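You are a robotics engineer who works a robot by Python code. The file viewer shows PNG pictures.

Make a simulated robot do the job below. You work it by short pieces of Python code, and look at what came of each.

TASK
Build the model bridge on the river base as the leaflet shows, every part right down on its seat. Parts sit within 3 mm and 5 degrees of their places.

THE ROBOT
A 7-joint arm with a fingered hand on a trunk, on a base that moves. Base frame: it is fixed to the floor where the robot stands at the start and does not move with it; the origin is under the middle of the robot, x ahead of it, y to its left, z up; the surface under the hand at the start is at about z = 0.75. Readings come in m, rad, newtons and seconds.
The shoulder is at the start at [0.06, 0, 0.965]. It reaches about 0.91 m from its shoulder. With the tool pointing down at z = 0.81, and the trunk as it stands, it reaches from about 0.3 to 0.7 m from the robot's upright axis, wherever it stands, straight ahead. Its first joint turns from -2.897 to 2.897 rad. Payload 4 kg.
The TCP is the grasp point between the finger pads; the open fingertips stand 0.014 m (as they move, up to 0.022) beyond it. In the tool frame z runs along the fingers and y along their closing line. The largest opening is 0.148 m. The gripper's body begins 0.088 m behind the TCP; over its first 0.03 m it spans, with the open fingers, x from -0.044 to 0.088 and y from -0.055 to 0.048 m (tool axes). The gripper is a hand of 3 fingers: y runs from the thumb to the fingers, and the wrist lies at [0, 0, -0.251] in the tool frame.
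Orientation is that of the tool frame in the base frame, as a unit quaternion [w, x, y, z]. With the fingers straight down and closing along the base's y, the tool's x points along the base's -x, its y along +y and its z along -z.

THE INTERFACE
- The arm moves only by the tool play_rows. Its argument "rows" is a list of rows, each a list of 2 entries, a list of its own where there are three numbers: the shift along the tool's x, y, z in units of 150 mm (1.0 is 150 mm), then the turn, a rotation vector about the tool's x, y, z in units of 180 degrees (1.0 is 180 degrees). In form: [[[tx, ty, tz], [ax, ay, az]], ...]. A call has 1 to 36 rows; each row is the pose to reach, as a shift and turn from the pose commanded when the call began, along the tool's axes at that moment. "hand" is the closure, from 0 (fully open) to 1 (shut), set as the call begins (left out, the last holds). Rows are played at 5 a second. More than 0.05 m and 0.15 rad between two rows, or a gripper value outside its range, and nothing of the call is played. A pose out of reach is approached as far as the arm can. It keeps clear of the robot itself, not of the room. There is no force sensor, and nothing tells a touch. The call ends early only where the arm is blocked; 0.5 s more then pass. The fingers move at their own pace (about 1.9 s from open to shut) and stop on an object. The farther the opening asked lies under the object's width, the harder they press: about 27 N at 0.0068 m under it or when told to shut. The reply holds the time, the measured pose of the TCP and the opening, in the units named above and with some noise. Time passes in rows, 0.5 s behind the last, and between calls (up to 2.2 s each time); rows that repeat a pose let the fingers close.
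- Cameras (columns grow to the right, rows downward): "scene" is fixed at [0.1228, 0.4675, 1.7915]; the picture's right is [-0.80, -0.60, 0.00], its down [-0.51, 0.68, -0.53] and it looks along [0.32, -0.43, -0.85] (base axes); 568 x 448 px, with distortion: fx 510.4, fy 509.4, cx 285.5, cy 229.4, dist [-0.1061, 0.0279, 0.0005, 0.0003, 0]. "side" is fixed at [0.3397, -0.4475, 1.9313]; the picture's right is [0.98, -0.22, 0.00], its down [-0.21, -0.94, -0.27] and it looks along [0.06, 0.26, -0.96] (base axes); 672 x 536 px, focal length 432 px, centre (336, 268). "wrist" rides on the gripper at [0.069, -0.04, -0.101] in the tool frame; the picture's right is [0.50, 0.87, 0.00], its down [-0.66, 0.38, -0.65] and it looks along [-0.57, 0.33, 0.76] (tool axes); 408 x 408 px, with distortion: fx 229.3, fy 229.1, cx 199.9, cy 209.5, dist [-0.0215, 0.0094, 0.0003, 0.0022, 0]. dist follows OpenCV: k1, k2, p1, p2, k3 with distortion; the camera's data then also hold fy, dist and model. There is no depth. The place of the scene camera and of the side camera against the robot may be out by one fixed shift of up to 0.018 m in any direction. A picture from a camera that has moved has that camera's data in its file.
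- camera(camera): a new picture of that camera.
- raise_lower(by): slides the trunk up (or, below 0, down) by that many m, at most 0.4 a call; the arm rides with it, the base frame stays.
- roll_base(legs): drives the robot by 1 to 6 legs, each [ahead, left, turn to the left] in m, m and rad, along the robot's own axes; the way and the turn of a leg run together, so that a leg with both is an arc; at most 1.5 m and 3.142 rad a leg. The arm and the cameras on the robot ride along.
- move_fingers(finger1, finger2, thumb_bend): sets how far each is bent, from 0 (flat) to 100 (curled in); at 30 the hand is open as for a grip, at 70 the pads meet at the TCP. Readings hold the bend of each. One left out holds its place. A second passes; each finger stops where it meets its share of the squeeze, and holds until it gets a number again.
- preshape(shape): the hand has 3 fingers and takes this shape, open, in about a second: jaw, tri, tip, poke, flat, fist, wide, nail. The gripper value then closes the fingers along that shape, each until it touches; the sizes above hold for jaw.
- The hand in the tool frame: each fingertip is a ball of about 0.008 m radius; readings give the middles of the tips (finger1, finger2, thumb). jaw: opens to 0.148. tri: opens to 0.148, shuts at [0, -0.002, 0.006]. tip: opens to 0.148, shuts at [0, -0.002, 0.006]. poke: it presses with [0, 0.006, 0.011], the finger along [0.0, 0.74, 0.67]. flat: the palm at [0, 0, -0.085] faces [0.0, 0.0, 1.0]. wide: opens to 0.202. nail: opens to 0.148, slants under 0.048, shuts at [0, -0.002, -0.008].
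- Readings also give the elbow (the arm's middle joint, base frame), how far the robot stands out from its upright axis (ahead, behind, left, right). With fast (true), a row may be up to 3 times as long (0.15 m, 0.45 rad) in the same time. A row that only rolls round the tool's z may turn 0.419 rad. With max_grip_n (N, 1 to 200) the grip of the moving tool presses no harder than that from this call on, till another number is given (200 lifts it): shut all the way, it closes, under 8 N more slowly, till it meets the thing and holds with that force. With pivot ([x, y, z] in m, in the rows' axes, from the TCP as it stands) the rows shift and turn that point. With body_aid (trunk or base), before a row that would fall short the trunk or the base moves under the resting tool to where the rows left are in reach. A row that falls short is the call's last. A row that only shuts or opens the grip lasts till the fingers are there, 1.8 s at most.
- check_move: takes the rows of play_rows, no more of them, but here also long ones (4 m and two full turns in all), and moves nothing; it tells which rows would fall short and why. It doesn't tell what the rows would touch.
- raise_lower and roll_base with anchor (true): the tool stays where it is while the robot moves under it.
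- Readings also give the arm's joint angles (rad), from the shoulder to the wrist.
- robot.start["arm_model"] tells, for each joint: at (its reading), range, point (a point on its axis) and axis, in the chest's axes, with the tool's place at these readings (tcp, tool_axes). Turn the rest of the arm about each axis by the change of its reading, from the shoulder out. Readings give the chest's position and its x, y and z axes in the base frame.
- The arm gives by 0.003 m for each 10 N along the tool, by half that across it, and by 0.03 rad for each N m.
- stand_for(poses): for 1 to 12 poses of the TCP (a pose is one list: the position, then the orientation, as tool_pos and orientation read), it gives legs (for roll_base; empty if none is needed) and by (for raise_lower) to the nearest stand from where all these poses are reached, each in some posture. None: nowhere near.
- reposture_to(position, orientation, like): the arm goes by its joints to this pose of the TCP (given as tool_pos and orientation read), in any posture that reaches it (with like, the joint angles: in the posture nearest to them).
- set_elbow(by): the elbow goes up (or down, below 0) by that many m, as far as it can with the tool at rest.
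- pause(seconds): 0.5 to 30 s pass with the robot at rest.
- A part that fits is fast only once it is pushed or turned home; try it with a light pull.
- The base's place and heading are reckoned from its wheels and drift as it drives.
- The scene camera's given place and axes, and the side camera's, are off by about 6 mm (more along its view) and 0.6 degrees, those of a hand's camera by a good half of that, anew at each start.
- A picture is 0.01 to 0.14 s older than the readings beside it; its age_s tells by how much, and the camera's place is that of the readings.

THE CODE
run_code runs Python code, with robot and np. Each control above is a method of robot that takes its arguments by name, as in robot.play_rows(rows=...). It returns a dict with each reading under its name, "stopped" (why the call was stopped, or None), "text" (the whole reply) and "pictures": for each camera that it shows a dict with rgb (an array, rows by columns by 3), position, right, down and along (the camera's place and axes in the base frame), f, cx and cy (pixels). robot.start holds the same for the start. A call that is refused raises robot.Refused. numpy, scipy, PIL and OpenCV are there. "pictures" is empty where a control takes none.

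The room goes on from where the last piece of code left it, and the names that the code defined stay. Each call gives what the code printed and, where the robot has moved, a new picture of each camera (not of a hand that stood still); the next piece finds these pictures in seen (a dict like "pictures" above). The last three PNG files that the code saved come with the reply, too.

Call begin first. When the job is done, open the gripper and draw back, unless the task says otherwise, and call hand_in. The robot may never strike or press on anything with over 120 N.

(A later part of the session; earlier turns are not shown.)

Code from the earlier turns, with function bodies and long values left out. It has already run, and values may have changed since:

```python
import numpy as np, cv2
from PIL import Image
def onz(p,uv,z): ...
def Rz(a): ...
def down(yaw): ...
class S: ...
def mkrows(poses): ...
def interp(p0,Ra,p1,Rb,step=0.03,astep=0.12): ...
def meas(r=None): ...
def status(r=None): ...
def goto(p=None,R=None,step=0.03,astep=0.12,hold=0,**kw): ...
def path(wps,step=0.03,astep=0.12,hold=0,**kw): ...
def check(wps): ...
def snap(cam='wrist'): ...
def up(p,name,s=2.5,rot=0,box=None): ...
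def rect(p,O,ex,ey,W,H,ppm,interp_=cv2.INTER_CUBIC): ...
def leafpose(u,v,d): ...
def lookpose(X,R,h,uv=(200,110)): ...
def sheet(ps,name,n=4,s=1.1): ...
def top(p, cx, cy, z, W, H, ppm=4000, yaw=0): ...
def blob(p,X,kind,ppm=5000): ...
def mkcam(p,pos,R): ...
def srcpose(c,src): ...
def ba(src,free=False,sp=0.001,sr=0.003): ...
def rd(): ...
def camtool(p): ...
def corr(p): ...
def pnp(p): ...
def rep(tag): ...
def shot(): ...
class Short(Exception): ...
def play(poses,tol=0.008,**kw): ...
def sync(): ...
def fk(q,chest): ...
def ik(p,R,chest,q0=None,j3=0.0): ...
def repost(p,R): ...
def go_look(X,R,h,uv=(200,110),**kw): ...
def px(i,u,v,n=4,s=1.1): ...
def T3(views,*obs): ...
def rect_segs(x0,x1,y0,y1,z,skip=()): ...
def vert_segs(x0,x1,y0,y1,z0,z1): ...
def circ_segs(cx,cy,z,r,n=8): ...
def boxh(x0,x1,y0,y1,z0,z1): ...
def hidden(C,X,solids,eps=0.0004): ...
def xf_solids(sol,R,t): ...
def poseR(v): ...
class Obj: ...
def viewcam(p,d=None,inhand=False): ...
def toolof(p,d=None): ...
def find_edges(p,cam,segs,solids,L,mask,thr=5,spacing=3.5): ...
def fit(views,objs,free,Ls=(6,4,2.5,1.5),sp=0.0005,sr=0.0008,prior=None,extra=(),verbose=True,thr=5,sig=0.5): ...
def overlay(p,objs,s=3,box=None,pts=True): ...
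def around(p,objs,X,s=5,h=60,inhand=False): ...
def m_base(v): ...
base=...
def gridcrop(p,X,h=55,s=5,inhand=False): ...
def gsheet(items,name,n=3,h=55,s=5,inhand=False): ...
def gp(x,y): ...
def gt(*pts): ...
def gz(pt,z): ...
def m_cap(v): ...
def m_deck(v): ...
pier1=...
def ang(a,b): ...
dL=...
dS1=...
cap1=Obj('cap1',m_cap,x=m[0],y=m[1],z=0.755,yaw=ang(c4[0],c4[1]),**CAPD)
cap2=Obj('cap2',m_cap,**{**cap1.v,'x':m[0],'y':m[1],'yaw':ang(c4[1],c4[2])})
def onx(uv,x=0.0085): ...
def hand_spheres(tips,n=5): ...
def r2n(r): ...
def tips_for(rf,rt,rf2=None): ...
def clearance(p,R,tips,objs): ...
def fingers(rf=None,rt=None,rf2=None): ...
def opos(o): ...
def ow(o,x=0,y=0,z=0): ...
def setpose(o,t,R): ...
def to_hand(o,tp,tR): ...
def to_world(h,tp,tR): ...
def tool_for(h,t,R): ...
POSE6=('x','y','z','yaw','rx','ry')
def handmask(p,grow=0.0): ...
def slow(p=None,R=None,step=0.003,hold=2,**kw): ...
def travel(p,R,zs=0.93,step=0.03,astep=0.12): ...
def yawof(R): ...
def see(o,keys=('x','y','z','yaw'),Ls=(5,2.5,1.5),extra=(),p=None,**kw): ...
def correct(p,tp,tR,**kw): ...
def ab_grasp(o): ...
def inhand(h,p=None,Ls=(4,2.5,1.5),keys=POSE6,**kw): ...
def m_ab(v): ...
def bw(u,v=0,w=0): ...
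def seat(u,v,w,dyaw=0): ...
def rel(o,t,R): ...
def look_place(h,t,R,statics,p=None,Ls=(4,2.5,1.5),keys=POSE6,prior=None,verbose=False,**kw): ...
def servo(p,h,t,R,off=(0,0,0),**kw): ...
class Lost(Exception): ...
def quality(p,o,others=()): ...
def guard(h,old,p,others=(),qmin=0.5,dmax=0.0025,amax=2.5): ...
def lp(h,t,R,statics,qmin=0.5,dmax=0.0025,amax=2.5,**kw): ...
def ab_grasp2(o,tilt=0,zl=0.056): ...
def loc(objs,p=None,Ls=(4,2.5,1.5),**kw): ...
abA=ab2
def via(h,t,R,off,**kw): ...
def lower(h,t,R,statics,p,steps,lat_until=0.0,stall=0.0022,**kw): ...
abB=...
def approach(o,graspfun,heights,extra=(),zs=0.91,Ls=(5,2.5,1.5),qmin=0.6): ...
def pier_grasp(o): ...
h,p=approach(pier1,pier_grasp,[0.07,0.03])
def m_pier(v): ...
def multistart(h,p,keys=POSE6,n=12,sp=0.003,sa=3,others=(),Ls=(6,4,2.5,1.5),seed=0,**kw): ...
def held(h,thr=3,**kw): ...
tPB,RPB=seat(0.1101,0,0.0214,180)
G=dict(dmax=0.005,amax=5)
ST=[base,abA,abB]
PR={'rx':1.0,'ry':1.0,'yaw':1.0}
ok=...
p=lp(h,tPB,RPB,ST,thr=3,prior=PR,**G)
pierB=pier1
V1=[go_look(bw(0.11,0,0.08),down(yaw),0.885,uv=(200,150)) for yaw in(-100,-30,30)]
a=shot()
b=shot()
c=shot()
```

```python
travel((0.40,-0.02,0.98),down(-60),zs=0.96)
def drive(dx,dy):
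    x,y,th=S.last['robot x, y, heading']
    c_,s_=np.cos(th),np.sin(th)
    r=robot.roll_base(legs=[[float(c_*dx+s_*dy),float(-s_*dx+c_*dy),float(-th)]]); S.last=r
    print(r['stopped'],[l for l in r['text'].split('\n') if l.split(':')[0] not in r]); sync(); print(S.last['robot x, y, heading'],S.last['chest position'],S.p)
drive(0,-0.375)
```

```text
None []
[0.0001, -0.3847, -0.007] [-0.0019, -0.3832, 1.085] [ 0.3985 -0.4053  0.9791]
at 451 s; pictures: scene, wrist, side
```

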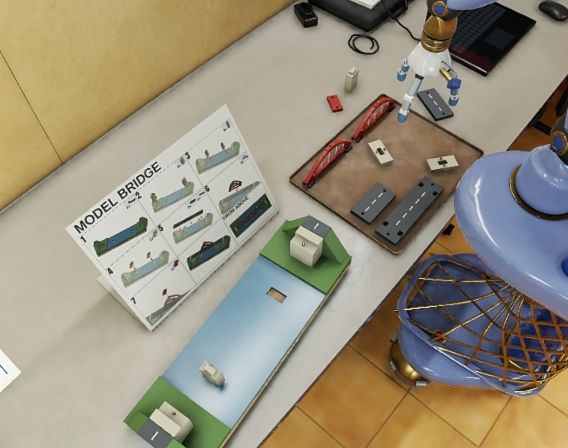

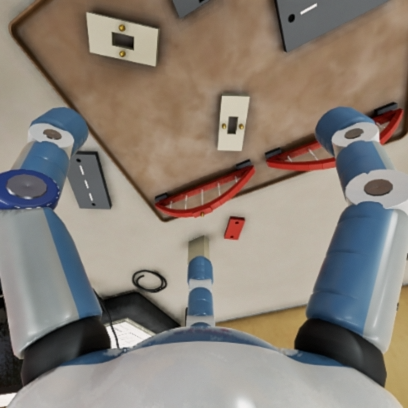

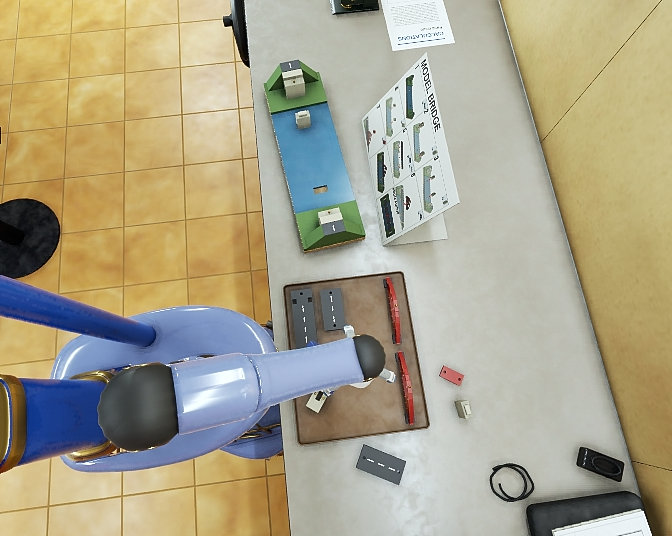

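```python
for o in(cap1,cap2): o.v.update(z=0.7529,h=0.014,l=0.036,w=0.076,tl=0.0127,tw=0.0247)
for o in(dL,dS1): o.v.update(z=0.753,h=0.012,w=0.058)
ALL=[base,abA,abB,pierB,cap1,cap2,dL,dS1]
src9=r'''
def reloc(views,objs,Ls=(10,6,4,2.5,1.5),init=(0,0,0)):
    gs=[o.geo() for o in objs]; c=np.mean([v['position'] for v in views],0)*[1,1,0]
    segs=np.vstack([g[0] for g in gs])-c; sol=xf_solids(sum([g[1] for g in gs],[]),np.eye(3),-c)
    W=Obj('W',lambda v:(segs,sol),x=c[0]+init[0],y=c[1]+init[1],z=0,yaw=init[2])
    fit(views,[W],[(W,k) for k in('x','y','yaw')],Ls=Ls); qs=[round(quality(v,W),2) for v in views]
    print('shift mm',((opos(W)-c)*1000).round(1),'yaw',round(W.v['yaw'],2),'q',qs)
    if min(qs)<0.55: raise Lost()
    for o in ALL: setpose(o,opos(W)+poseR(W.v)@(opos(o)-c),poseR(W.v)@poseR(o.v))
'''
open('lib_reloc.py','w').write(src9); exec(src9)
V1=[go_look((0.38,-0.33,0.76),down(-40),0.95,uv=(200,110)),go_look((0.42,-0.02,0.8),down(10),0.93,uv=(200,130))]
sheet([overlay(v,ALL,2) for v in V1],'a.png',2,1)
reloc(V1,ALL)
PV2=[]
for X,yaw,hh in [((0.45,-0.655,0.76),-40,0.86),((0.45,-0.655,0.76),-130,0.86),((0.53,-0.48,0.79),-130,0.89),((0.65,-0.52,0.78),-130,0.87),((0.65,-0.52,0.78),-40,0.87),((0.64,-0.52,0.78),30,0.87)]:
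    travel(lookpose(X,down(yaw),hh,(200,140)),down(yaw),zs=0.89); PV2.append(shot())
sheet(PV2,'b.png',3,1.4)
```

```text
edges 672 rms 0.199 | W.x=317.84(0.38) W.y=-196.59(0.38) W.yaw=-0.25(0.04)
shift mm [-1.6 -0.6  0. ] yaw -0.25 q [0.9, 0.89]
at 475 s; pictures: scene, wrist, side, a.png, b.png
```

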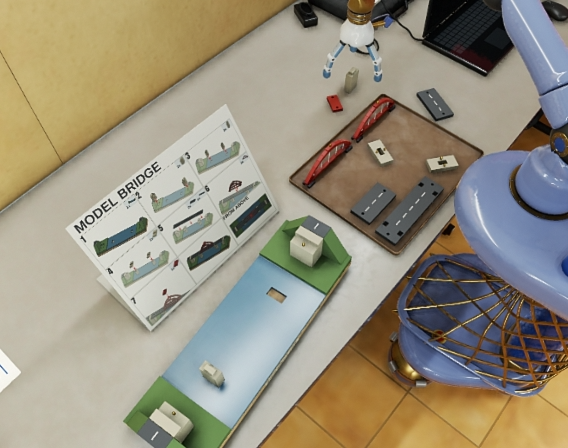

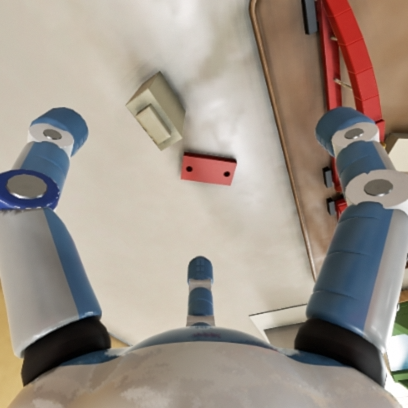

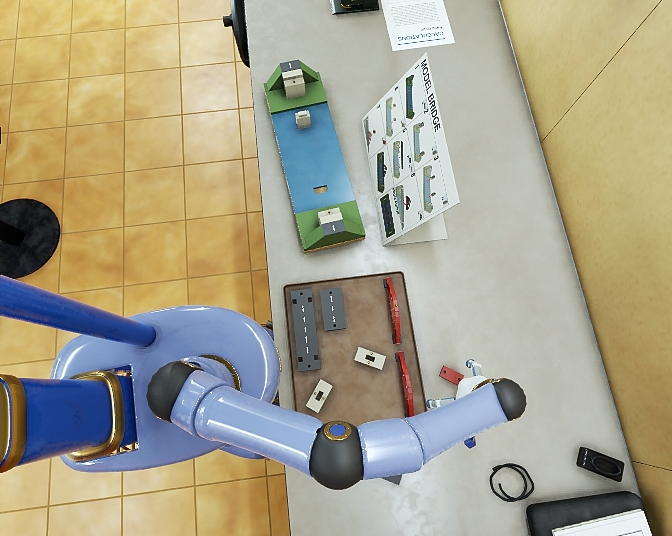

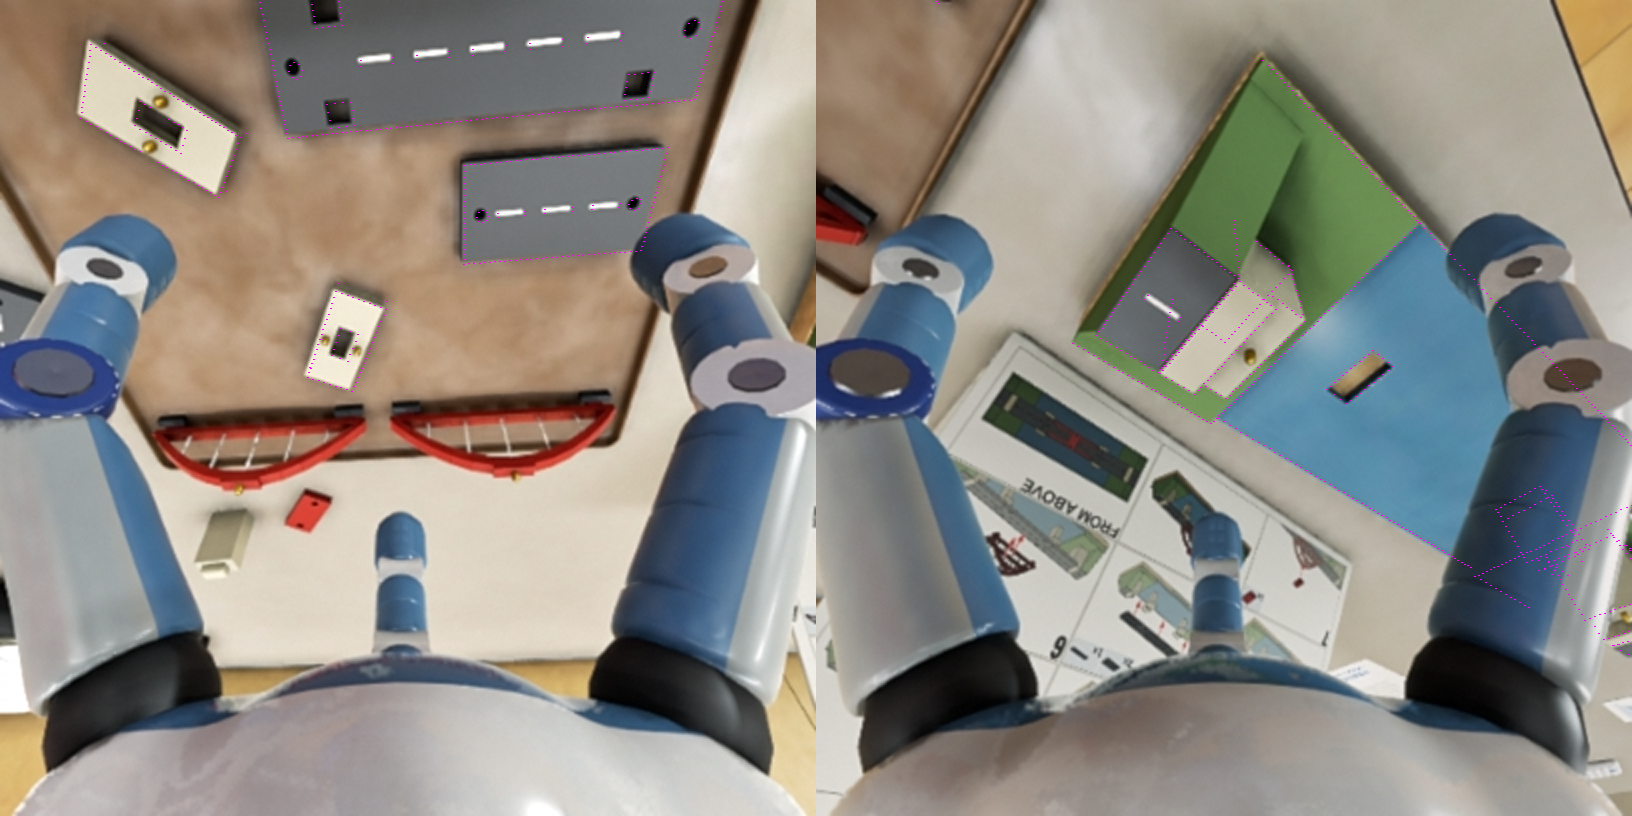

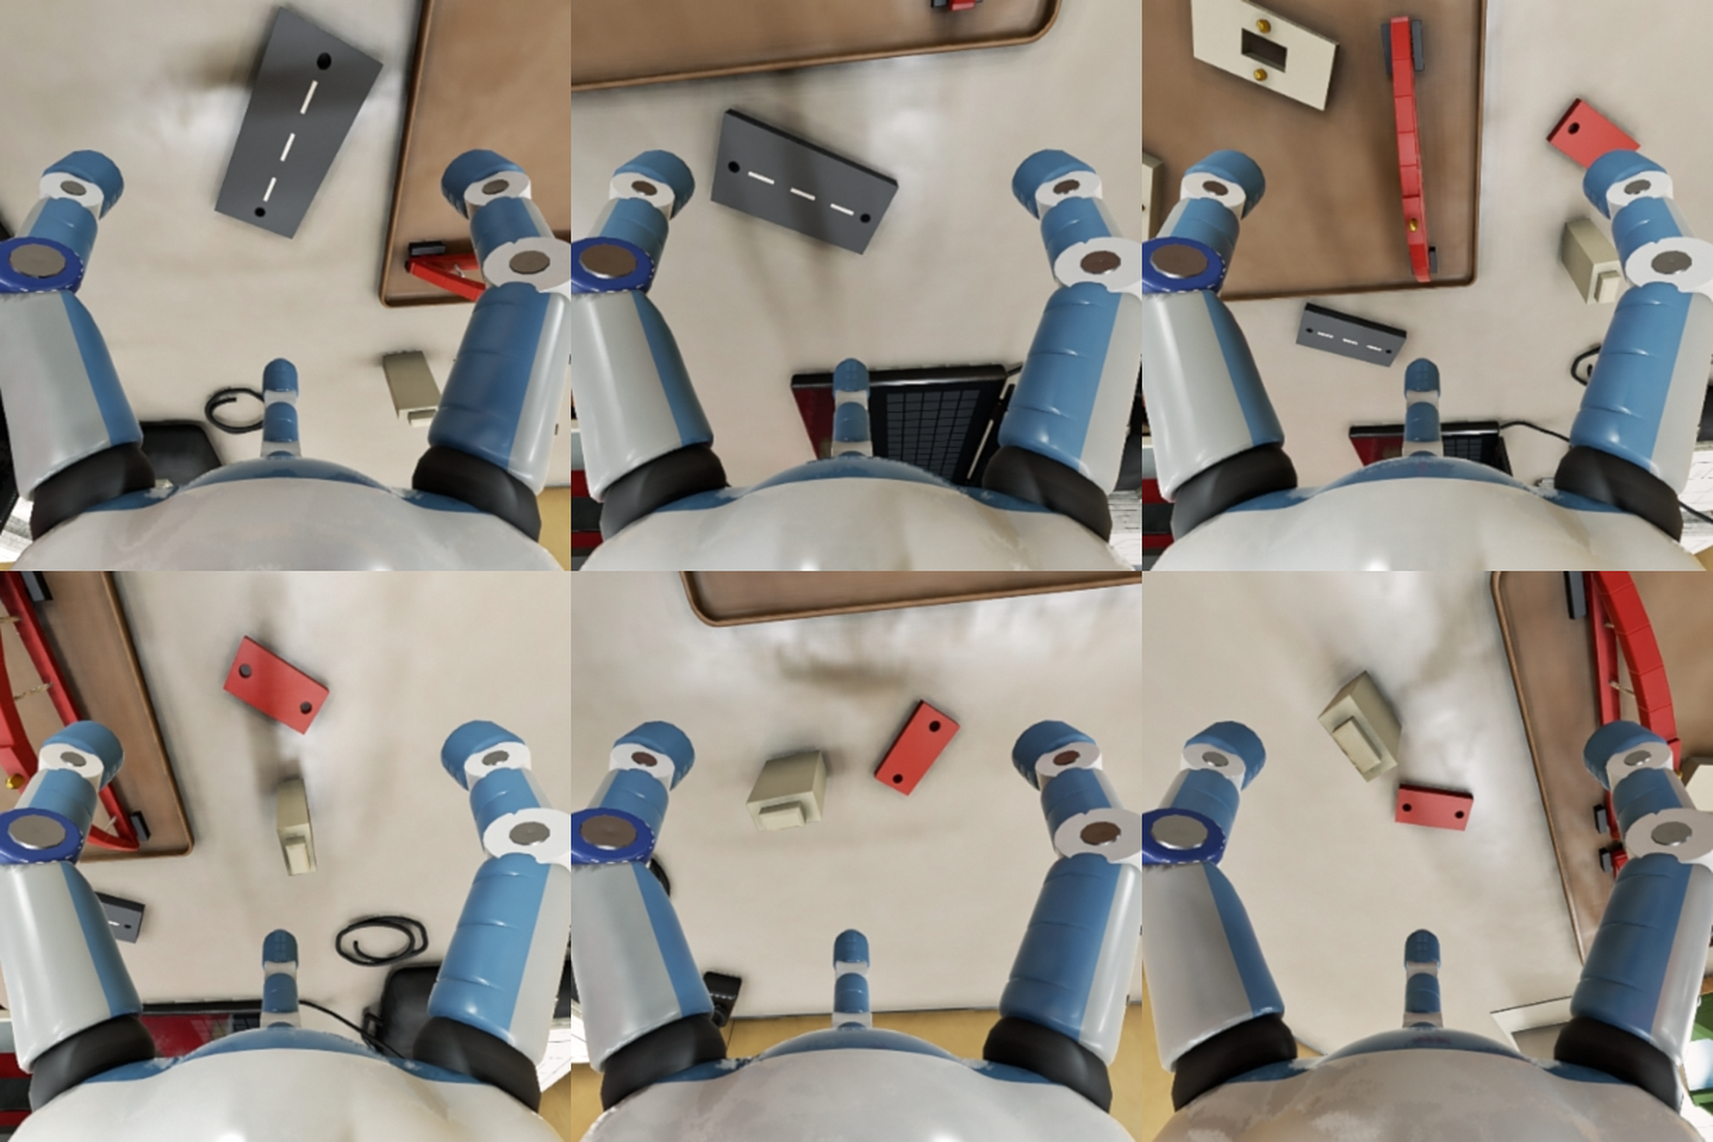

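```python
def sp_(views,x,y,n=3,s=1.4):
    w=408*s; i=int(y//w)*n+int(x//w); return corr(views[i]),((x%w+0.5)/s-0.5,(y%w+0.5)/s-0.5)
def Z(x,y,z): c,uv=sp_(PV2,x,y); return onz(c,uv,z)[0]
a,b=Z(324,61,0.761),Z(260,212,0.761); m=(a+b)/2
dS2=Obj('dS2',m_deck,**{**dS1.v,'x':m[0],'y':m[1],'z':0.749,'yaw':ang(a,b)})
fit(PV2[:3],[dS2],[(dS2,k) for k in('x','y','z','yaw','l','hx','hx2')],Ls=(4,2.5,1.5))
a,b=Z(245,671,0.757),Z(306,707,0.757); m=(a+b)/2
brace=Obj('brace',m_deck,x=m[0],y=m[1],z=0.749,yaw=ang(a,b),l=0.058,w=0.030,h=0.008,hx=0.021,hr=0.0033,rx=0,ry=0)
fit(PV2[2:],[brace],[(brace,k) for k in('x','y','z','yaw','l','w','hx','hr')],Ls=(4,2.5,1.5))
a,b=Z(747,800,0.811),Z(813,787,0.811); c=Z(822,820,0.811); m=(a+c)/2; print(a,b,c)
pier2=Obj('pier2',m_pier,**{**pierB.v,'x':m[0],'y':m[1],'z':0.749,'yaw':ang(a,b)-90,'rx':0,'ry':0,'z0':0.004})
fit(PV2[3:],[pier2],[(pier2,k) for k in('x','y','z','yaw')],Ls=(6,4,2.5,1.5),thr=3); print([quality(v,pier2) for v in PV2[3:]])
ALL+=[dS2,brace,pier2]
sheet([around(v,[pier2,brace],(opos(pier2)+opos(brace))/2+[0,0,0.02],3.5,80) for v in PV2[3:]],'a.png',3,1)
```

```text
edges 346 rms 0.131 | dS2.x=419.35(0.33) dS2.y=-645.52(0.35) dS2.z=747.76(0.40) dS2.yaw=-33.15(0.07) dS2.l=112.99(0.18) dS2.hx=45.58(0.20) dS2.hx2=45.61(0.20)
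edges 241 rms 0.16 | brace.x=654.53(0.33) brace.y=-476.46(0.28) brace.z=749.47(0.73) brace.yaw=-38.85(0.14) brace.l=58.05(0.24) brace.w=29.88(0.14) brace.hx=21.05(0.13) brace.hr=3.53(0.08)
[ 0.6414 -0.5787  0.811 ] [ 0.6401 -0.5397  0.811 ] [ 0.662  -0.5397  0.811 ]
edges 245 rms 0.238 | pier2.x=653.74(0.33) pier2.y=-560.73(0.35) pier2.z=748.76(0.51) pier2.yaw=1.97(0.24)
[0.7285714285714285, 0.8, 0.7551020408163265]
at 475 s; pictures: a.png
```

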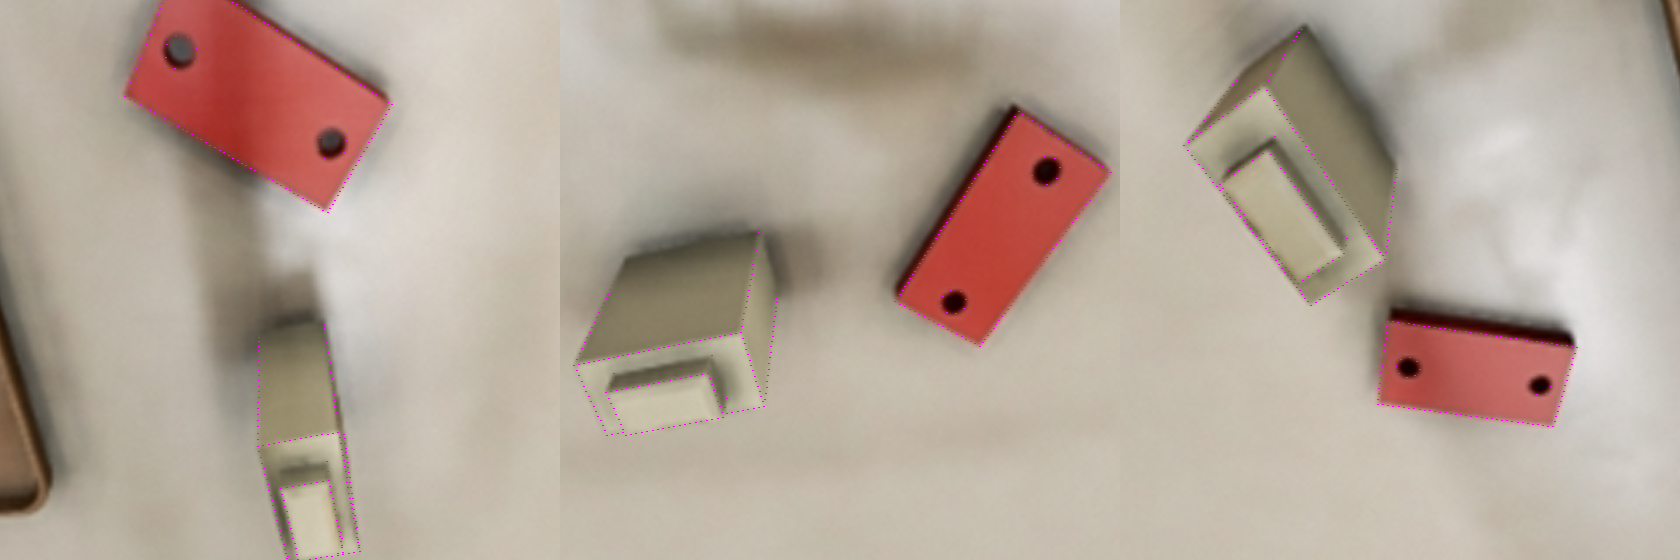

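```python
travel(pier_grasp(pier2)[0]+[-0.01,0,0.07],pier_grasp(pier2)[1],zs=0.87); fingers(0.030,0.028)
h,p=approach(pier2,pier_grasp,[0.06,0.03],zs=0.86)
assert abs(h.v['x'])<0.002 and abs(h.v['y']-0.0085)<0.002
fingers(0.021,0.0195)
fingers(0.008,None); pa=shot(); multistart(h,pa,thr=3,n=6); print(S.last['fingertips'])
slow(S.p+[0,0,0.009],step=0.002); h.v['bottom']=1; pb=shot(); multistart(h,pb,thr=3,n=6)
S.last=robot.pause(seconds=2); pb=held(h); print(S.last['fingertips'])
sheet([overlay(x,[h],5,(120,100,300,270)) for x in(pa,pb)],'a.png',2,1)
```

```text
fingers r mm [31.3 29.7 28.3] z [6.9 5.5 6. ] bend [58.0, 58.0, 59.0] w 0.0364 []
edges 85 rms 0.188 | pier2.x=652.52(0.21) pier2.y=-561.81(0.15) pier2.z=748.72(0.42) pier2.yaw=1.03(0.40)
  quality 0.89
correct mm [ -1.2  -1.  -27.6] deg [-0.07  0.12 -0.85]
edges 83 rms 0.197 | pier2.x=653.14(0.23) pier2.y=-559.42(0.15) pier2.z=748.77(0.39) pier2.yaw=1.19(0.34)
  quality 0.8
correct mm [  0.1   1.2 -29.6] deg [-0.17 -0.04 -0.2 ]
edges 98 rms 0.223 | pier2.x=654.90(0.22) pier2.y=-561.28(0.14) pier2.z=749.63(0.33) pier2.yaw=1.39(0.27)
  quality 0.79
inhand [  0.5   7.7 -59.3] [ 0.37  0.03 -0.19] grasp err [-0.4  0.8  2.3]
fingers r mm [21.2 21.  20.8] z [6.  5.5 6.3] bend [63.0, 63.0, 63.0] w 0.0217 []
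fingers r mm [16.8 16.9 20.8] z [10.5 10.4  6.3] bend [64.0, 63.0, 63.0] w 0.0172 []
edges 63 rms 0.179 | pier2H.x=-0.16(1.03) pier2H.y=5.41(0.52) pier2H.z=-59.06(0.54) pier2H.yaw=0.61(0.39) pier2H.rx=0.18(0.39) pier2H.ry=-0.47(0.72)
quality 0.84
[[0.0154, 0.0067, 0.0105], [-0.0154, 0.0069, 0.0104], [0.0003, -0.0208, 0.0063]]
edges 87 rms 0.176 | pier2H.x=-1.03(0.19) pier2H.y=4.17(0.23) pier2H.z=-59.80(0.38) pier2H.yaw=0.72(0.31) pier2H.rx=-0.79(0.21) pier2H.ry=0.40(0.17)
quality 0.86
edges 85 rms 0.171 | pier2H.x=-1.02(0.20) pier2H.y=4.12(0.23) pier2H.z=-59.78(0.38) pier2H.yaw=0.68(0.31) pier2H.rx=-0.82(0.21) pier2H.ry=0.38(0.17)
  fit quality 0.85 shift 0.1 mm 0.1 deg
[[0.016, 0.0061, 0.0095], [-0.0154, 0.0069, 0.0104], [-0.0001, -0.0223, 0.0056]]
at 490 s; pictures: scene, wrist, side, a.png
```

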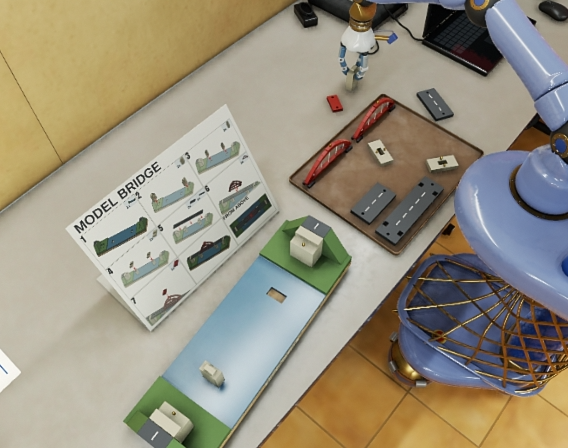

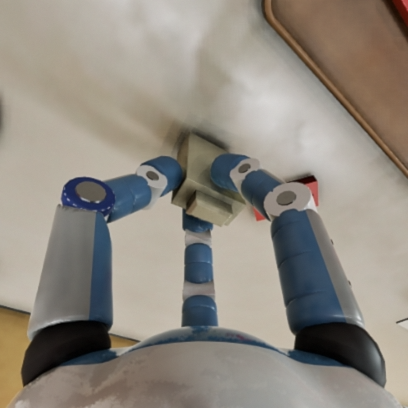

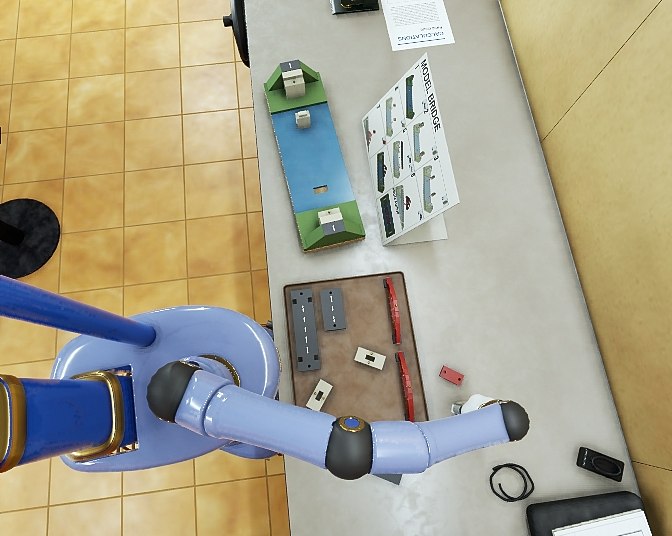

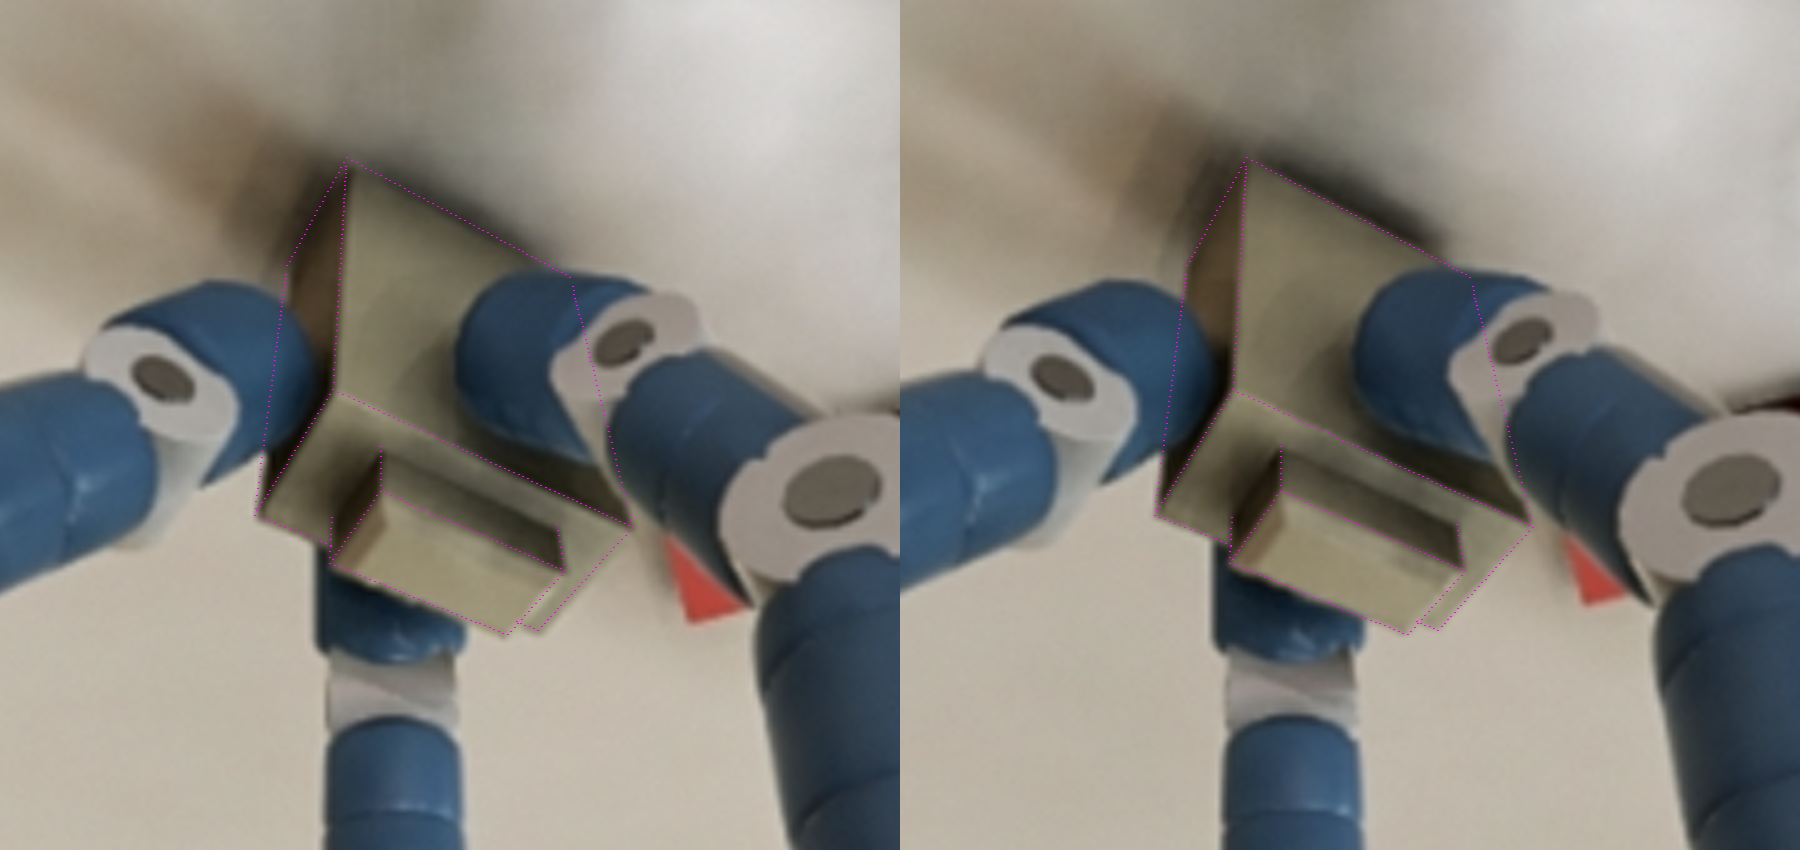

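```python
ALL.remove(pier2)
tPA,RPA=seat(-0.1101,0,0.0218,180)
ST=[base,abA,abB,pierB]
goto((0.62,-0.55,0.94),step=0.012); goto((0.47,-0.3,0.945),down(-45),step=0.018,hold=1); held(h,**G)
via(h,tPA,RPA,(0,0,0.112),step=0.018,astep=0.08); held(h,**G)
via(h,tPA,RPA,(0,0,0.03),step=0.01)
p=lp(h,tPA,RPA,ST,thr=3,**G)
for off in [(0,0,0.016),(0,0,0.0125),(0,0,0.012)]:
    servo(p,h,tPA,RPA,off,step=0.003); p=lp(h,tPA,RPA,ST,thr=3)
Image.fromarray(overlay(p,[h,base],6,(120,100,300,270))).save('a.png')
```

```text
edges 88 rms 0.139 | pier2H.x=-1.34(0.22) pier2H.y=3.98(0.19) pier2H.z=-59.53(0.44) pier2H.yaw=1.19(0.31) pier2H.rx=-1.07(0.18) pier2H.ry=0.58(0.18)
  fit quality 0.94 shift 0.4 mm 0.6 deg
edges 92 rms 0.134 | pier2H.x=-1.14(0.23) pier2H.y=3.86(0.16) pier2H.z=-60.23(0.46) pier2H.yaw=1.69(0.26) pier2H.rx=-1.50(0.16) pier2H.ry=0.85(0.18)
  fit quality 0.89 shift 0.7 mm 0.7 deg
part-seat u,v,w mm [ 1.01  0.05 30.15] rot [ 0.28 -0.11 -0.06] | inhand [ -1.3   3.7 -60. ] [ 1.58 -1.58  0.89] | d [-0.2  0.1  1. ] cmd-true [-0.3 -0.7  0. ]
  fit quality 0.94 shift 0.3 mm 0.1 deg
correct mm [ -0.2  -0.9 -14.2] deg [-0.1  -0.28  0.06]
part-seat u,v,w mm [-0.38  1.31 15.09] rot [ 0.17 -0.11 -0.04] | inhand [ -1.4   3.8 -60. ] [ 1.61 -1.52  0.88] | d [ 0.4  0.4 -0.3] cmd-true [ 0.8 -0.2  1. ]
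  fit quality 0.92 shift 0.1 mm 0.1 deg
correct mm [ 1.1  0.5 -2.6] deg [-0.1  -0.18  0.04]
part-seat u,v,w mm [ 0.08 -0.36 13.42] rot [ 0.01  0.29 -0.02] | inhand [ -1.4   3.7 -59.9] [ 1.6  -1.6   0.89] | d [0.6 0.8 0. ] cmd-true [ 0.4 -0.6  0.1]
  fit quality 0.92 shift 0.2 mm 0.1 deg
correct mm [-0.4 -0.4 -1.4] deg [0.29 0.   0.02]
part-seat u,v,w mm [ 0.16 -1.24 11.16] rot [-0.39  0.07 -0.08] | inhand [ -1.4   3.6 -59.8] [ 1.57 -1.65  0.87] | d [ 0.2  1.1 -0.7] cmd-true [-0.4 -0.8  1.1]
  fit quality 0.95 shift 0.1 mm 0.1 deg
at 507 s; pictures: scene, wrist, side, a.png
```

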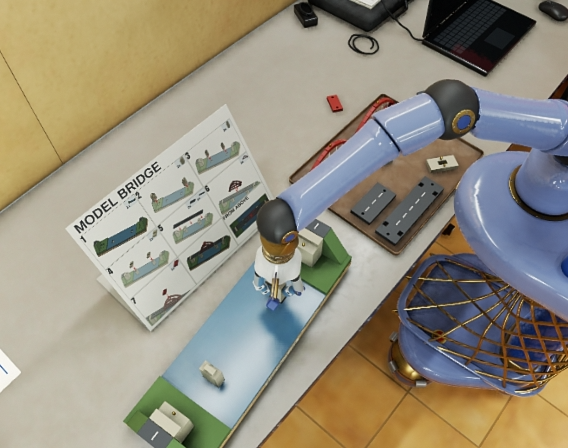

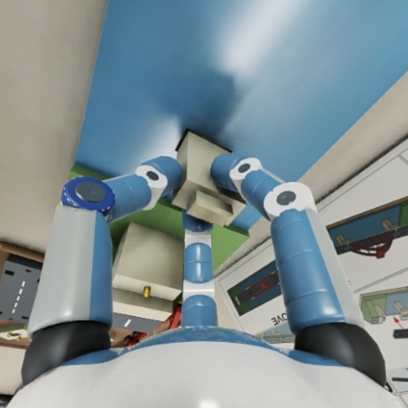

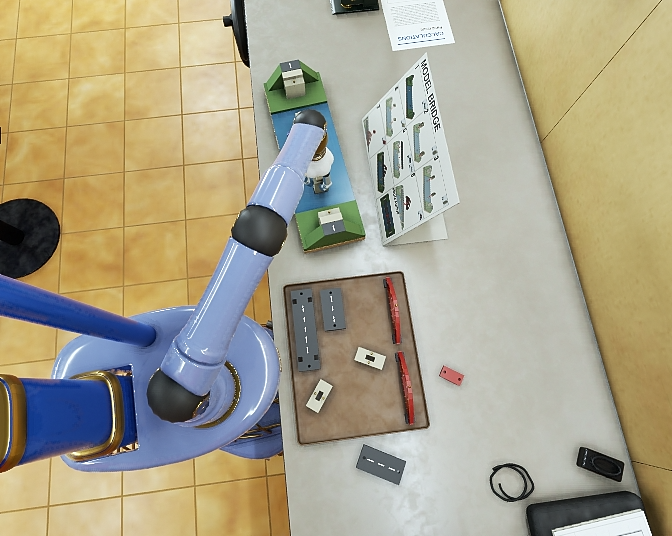

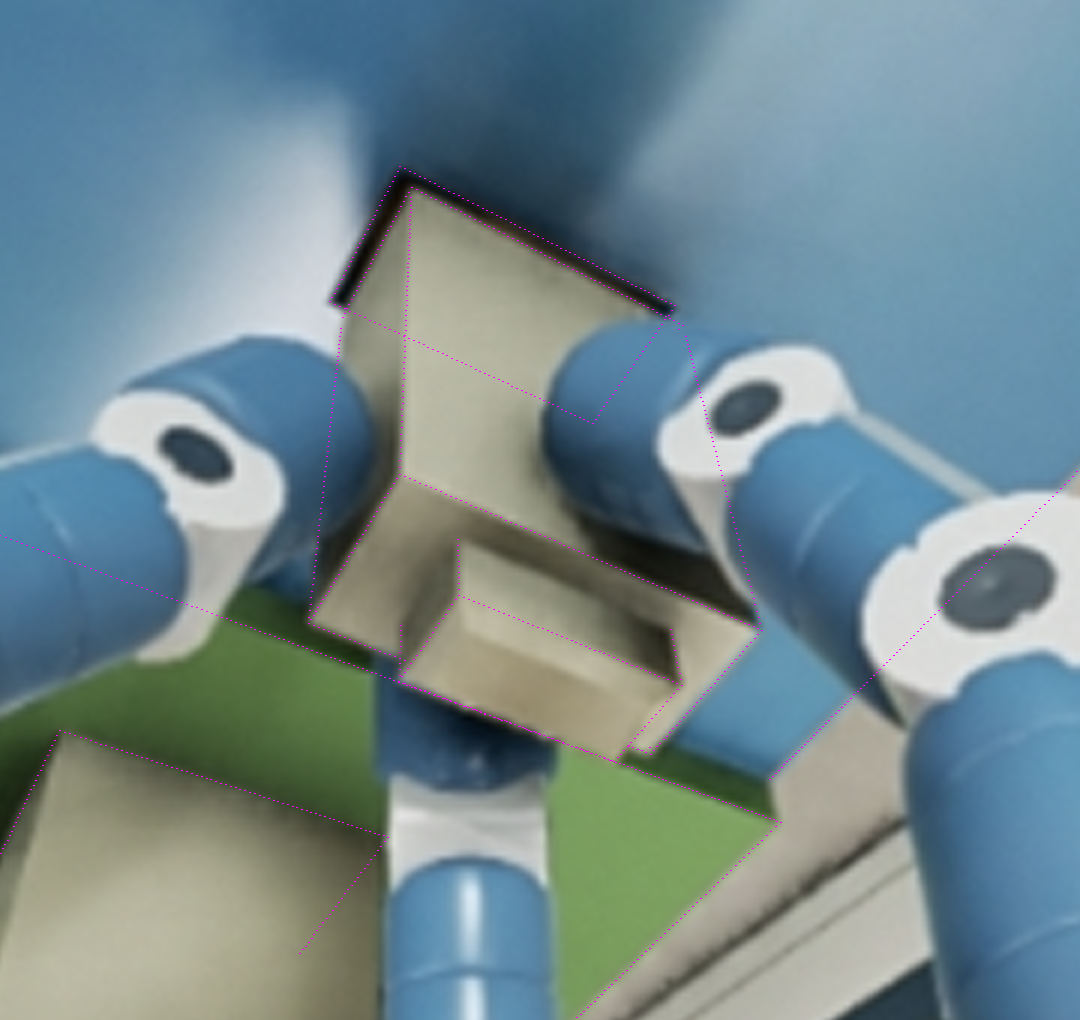

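```python
def nudge(h,t,R,statics,p,w_,tol=0.5,n=6,gain=0.7,**kw):
    for k in range(n):
        d=p['rel'][0]/1000
        if np.abs(d[:2]).max()*1000<tol and abs(d[2]-w_)<0.0012: return p,True
        slow(S.p-Rz(base.v['yaw'])@np.r_[gain*d[:2],gain*(d[2]-w_)],step=0.001); p=lp(h,t,R,statics,**kw)
    return p,np.abs(p['rel'][0][:2]).max()<tol*1.6
p,ok=nudge(h,tPA,RPA,ST,p,0.011,thr=3)
if ok: p,ok=lower(h,tPA,RPA,ST,p,[0.0095,0.0075],0.009,thr=3,**G)
h.v['bottom']=0; h.v['z0']=0.011
if ok: p,ok=lower(h,tPA,RPA,ST,p,[0.0045,0.002,0.0,-0.0015],0.1,thr=3,prior=PR,stall=0.003,**G)
if p['rel'][0][2]<1.2:
    slow(S.p+[0,0,0.001],step=0.001); fingers(0.030,0.028)
    pierA=pier2; pierA.name='pierA'; setpose(pierA,tPA,RPA); pierA.v.update(bottom=0,z0=0.011); ALL.append(pierA)
    slow(S.p+[0,0,0.055],step=0.005); fingers(0.075,0.075)
    V1=[go_look(bw(-0.11,0,0.08),down(yaw),0.89,uv=(200,150)) for yaw in(-90,-30,20)]
    fit(V1,[pierA,base,abA,pierB],[(pierA,k) for k in POSE6],Ls=(3,1.5),sp=0.001,thr=3,prior={'rx':1,'ry':1}); print(rel(pierA,tPA,RPA),[quality(v,pierA,[base]) for v in V1])
    sheet([around(v,[pierA],bw(-0.11,0,0.06),5,55) for v in V1],'a.png',3,1)
```

```text
part-seat u,v,w mm [ 0.52 -0.17 11.58] rot [-0.42  0.08  0.01] | inhand [ -1.4   3.7 -59.9] [ 1.65 -1.56  0.87] | d [-0.6 -0.1 -0.4] cmd-true [-0.1 -1.3  0.5]
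  fit quality 0.94 shift 0.2 mm 0.1 deg
part-seat u,v,w mm [ 0.21  0.54 12.15] rot [-0.52  0.03  0.08] | inhand [ -1.4   3.8 -59.9] [ 1.7  -1.48  0.88] | d [-0.8  1.3 -0.2] cmd-true [ 0.6 -1.3 -0.5]
  fit quality 0.93 shift 0.1 mm 0.1 deg
part-seat u,v,w mm [-0.49 -0.06 10.73] rot [-0.47  0.04  0.05] | inhand [ -1.4   3.7 -59.9] [ 1.67 -1.53  0.88] | d [-0.3  0.6 -0.4] cmd-true [ 0.3 -0.7  0.1]
  fit quality 0.94 shift 0.1 mm 0.1 deg
part-seat u,v,w mm [-0.35 -0.34  8.98] rot [-0.47  0.06  0.1 ] | inhand [ -1.3   3.8 -60. ] [ 1.73 -1.49  0.86] | d [ 0.8  0.7 -0.2] cmd-true [-0.  -0.6  0.6]
  fit quality 0.95 shift 0.1 mm 0.1 deg
part-seat u,v,w mm [0.15 0.06 6.86] rot [-0.7  -0.76  0.53] | inhand [ -2.    3.9 -59.9] [ 2.07 -1.31  1.61] | d [0.1 1.4 0.3] cmd-true [ 0.5 -0.3  0.8]
  fit quality 0.92 shift 0.7 mm 0.8 deg
part-seat u,v,w mm [-0.28 -0.11  5.05] rot [-0.24 -0.24  0.33] | inhand [ -1.7   3.4 -59.8] [ 1.98 -1.74  1.18] | d [ 0.   0.9 -0.6] cmd-true [-0.2 -0.3  0.3]
  fit quality 0.94 shift 0.6 mm 0.6 deg
part-seat u,v,w mm [-0.17  0.08  1.76] rot [0.18 0.07 0.22] | inhand [ -1.4   3.  -59.8] [ 1.82 -2.19  0.85] | d [0.6 1.7 0.6] cmd-true [-0.4 -0.7  1.1]
  fit quality 0.96 shift 0.5 mm 0.6 deg
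part-seat u,v,w mm [-0.28  0.47  0.33] rot [-0.16 -0.17  0.29] | inhand [ -1.5   3.3 -59.9] [ 1.87 -1.88  1.05] | d [-0.6  0.4 -0.2] cmd-true [ 0.4 -0.4  0.5]
  fit quality 0.94 shift 0.3 mm 0.4 deg
part-seat u,v,w mm [-0.24  0.43 -0.29] rot [ 0.13 -0.    0.23] | inhand [ -1.4   3.1 -59.6] [ 1.85 -2.21  0.91] | d [ 0.1  0.5 -0.1] cmd-true [ 0.1 -0.6 -0.1]
  fit quality 0.94 shift 0.4 mm 0.4 deg
fingers r mm [29.6 30.2 27.2] z [7.4 6.5 5.3] bend [58.0, 58.0, 59.0] w 0.0353 []
fingers r mm [76.4 76.  75.9] z [6.2 5.9 6.6] bend [33.0, 33.0, 33.0] w 0.1171 []
edges 1226 rms 0.184 | pierA.x=425.23(0.20) pierA.y=111.26(0.25) pierA.z=771.10(0.18) pierA.yaw=-88.27(0.20) pierA.rx=-0.14(0.21) pierA.ry=0.36(0.23)
(array([-0.2304, -0.0426, -0.7035]), array([ 0.1371, -0.3566, -0.0482])) [0.8295454545454546, 0.8765432098765432, 0.8390804597701149]
at 527 s; pictures: scene, wrist, side, a.png
```

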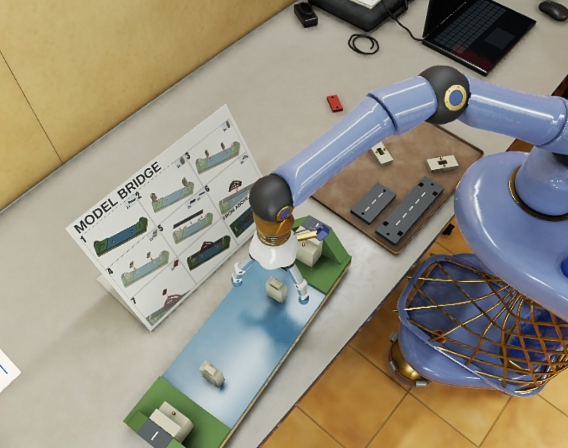

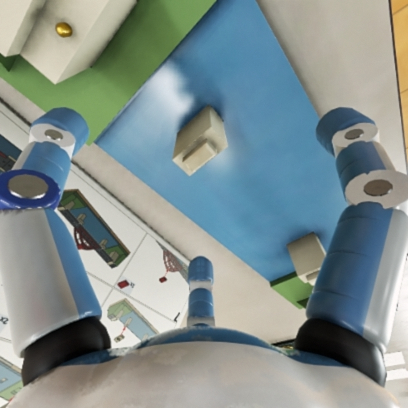

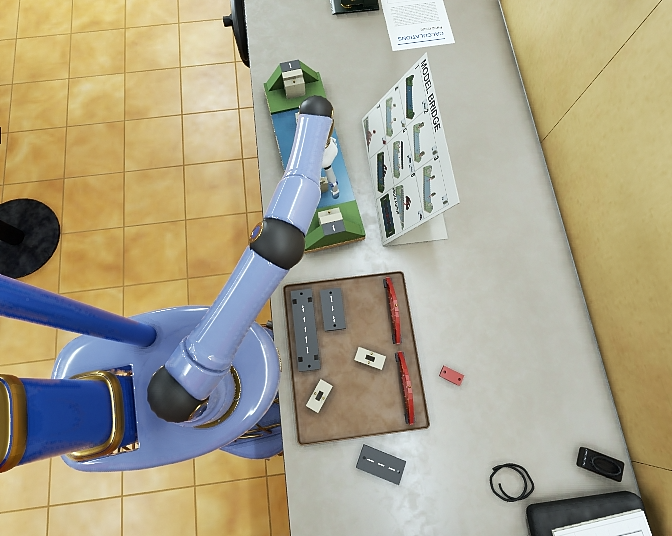

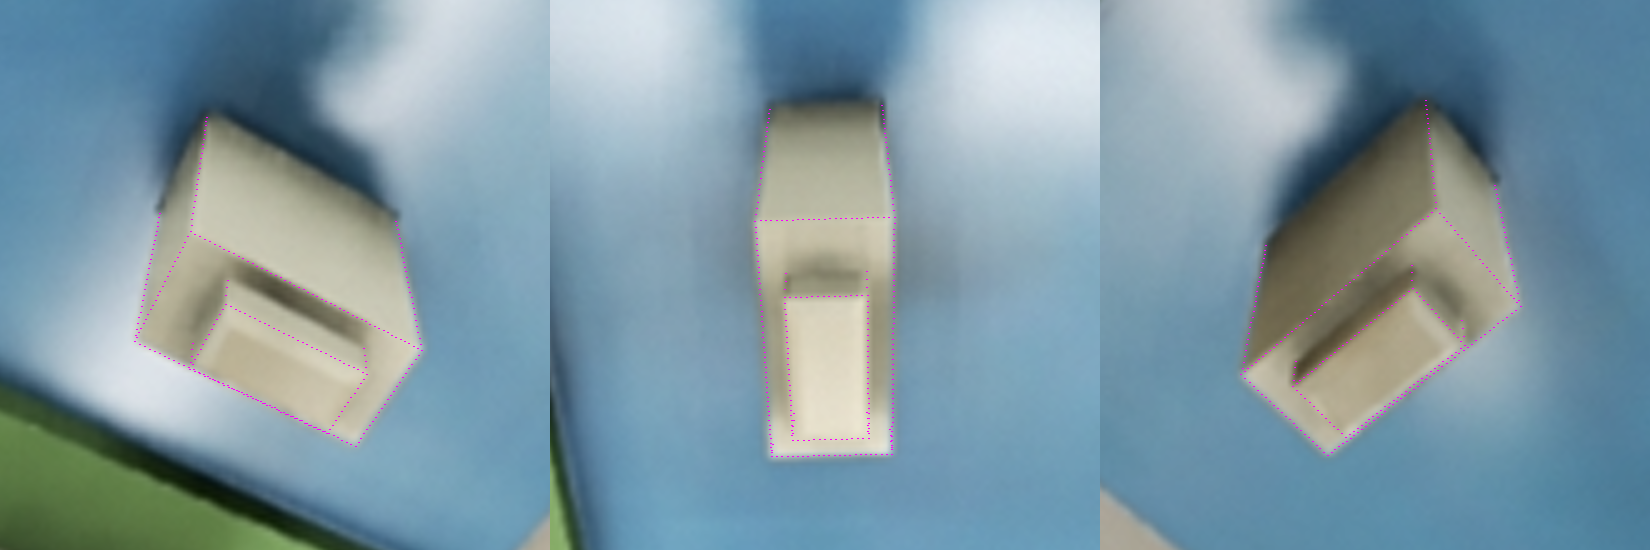

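```python
def r2h(r): return float(np.clip((0.082-r)/0.074,0,1))
def jaw(r=None,hand=None,**kw):
    rr=goto(hand=r2h(r) if hand is None else hand,hold=3,**kw); rd(); t=np.array(S.last['fingertips']); print('jaw',S.last['shape'],S.last['width'],(t*1000).round(1).tolist())
def cap_grasp(o,flip=1):
    gR=down(o.v['yaw']+90*flip); return ow(o,0,0,0.0095)-gR@np.array([0,-0.008,0.006]),gR
travel((0.45,-0.3,0.92),down(-120),zs=0.92)
S.last=robot.preshape(shape='jaw'); jaw(0.044)
h,p=approach(cap1,cap_grasp,[0.10,0.03],zs=0.88)
Image.fromarray(overlay(p,[h],3)).save('a.png'); print(S.last['joint angles'])
```

```text
jaw jaw 0.0714 [[37.8, 21.9, 6.5], [-37.2, 22.3, 6.4], [0.2, -42.8, 5.7]]
edges 90 rms 0.156 | cap1.x=454.48(0.13) cap1.y=-385.20(0.07) cap1.z=752.71(0.35) cap1.yaw=58.03(0.16)
  quality 0.99
correct mm [  1.   -2.  -67.9] deg [-0.38  0.11 -0.16]
edges 118 rms 0.117 | cap1.x=455.15(0.10) cap1.y=-385.89(0.05) cap1.z=753.34(0.20) cap1.yaw=58.11(0.11)
  quality 0.98
correct mm [  1.3   0.1 -31.2] deg [0.16 0.1  0.1 ]
edges 114 rms 0.11 | cap1.x=454.31(0.10) cap1.y=-385.34(0.04) cap1.z=753.55(0.15) cap1.yaw=58.00(0.11)
  quality 0.98
inhand [  1.3  -6.8 -16. ] [-89.81  -0.15  -0.07] grasp err [1.8 0.3 0.5]
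[-0.056, 0.73, -0.087, 2.07, 0.164, 0.353, 1.962]
at 546 s; pictures: scene, wrist, side, a.png
```

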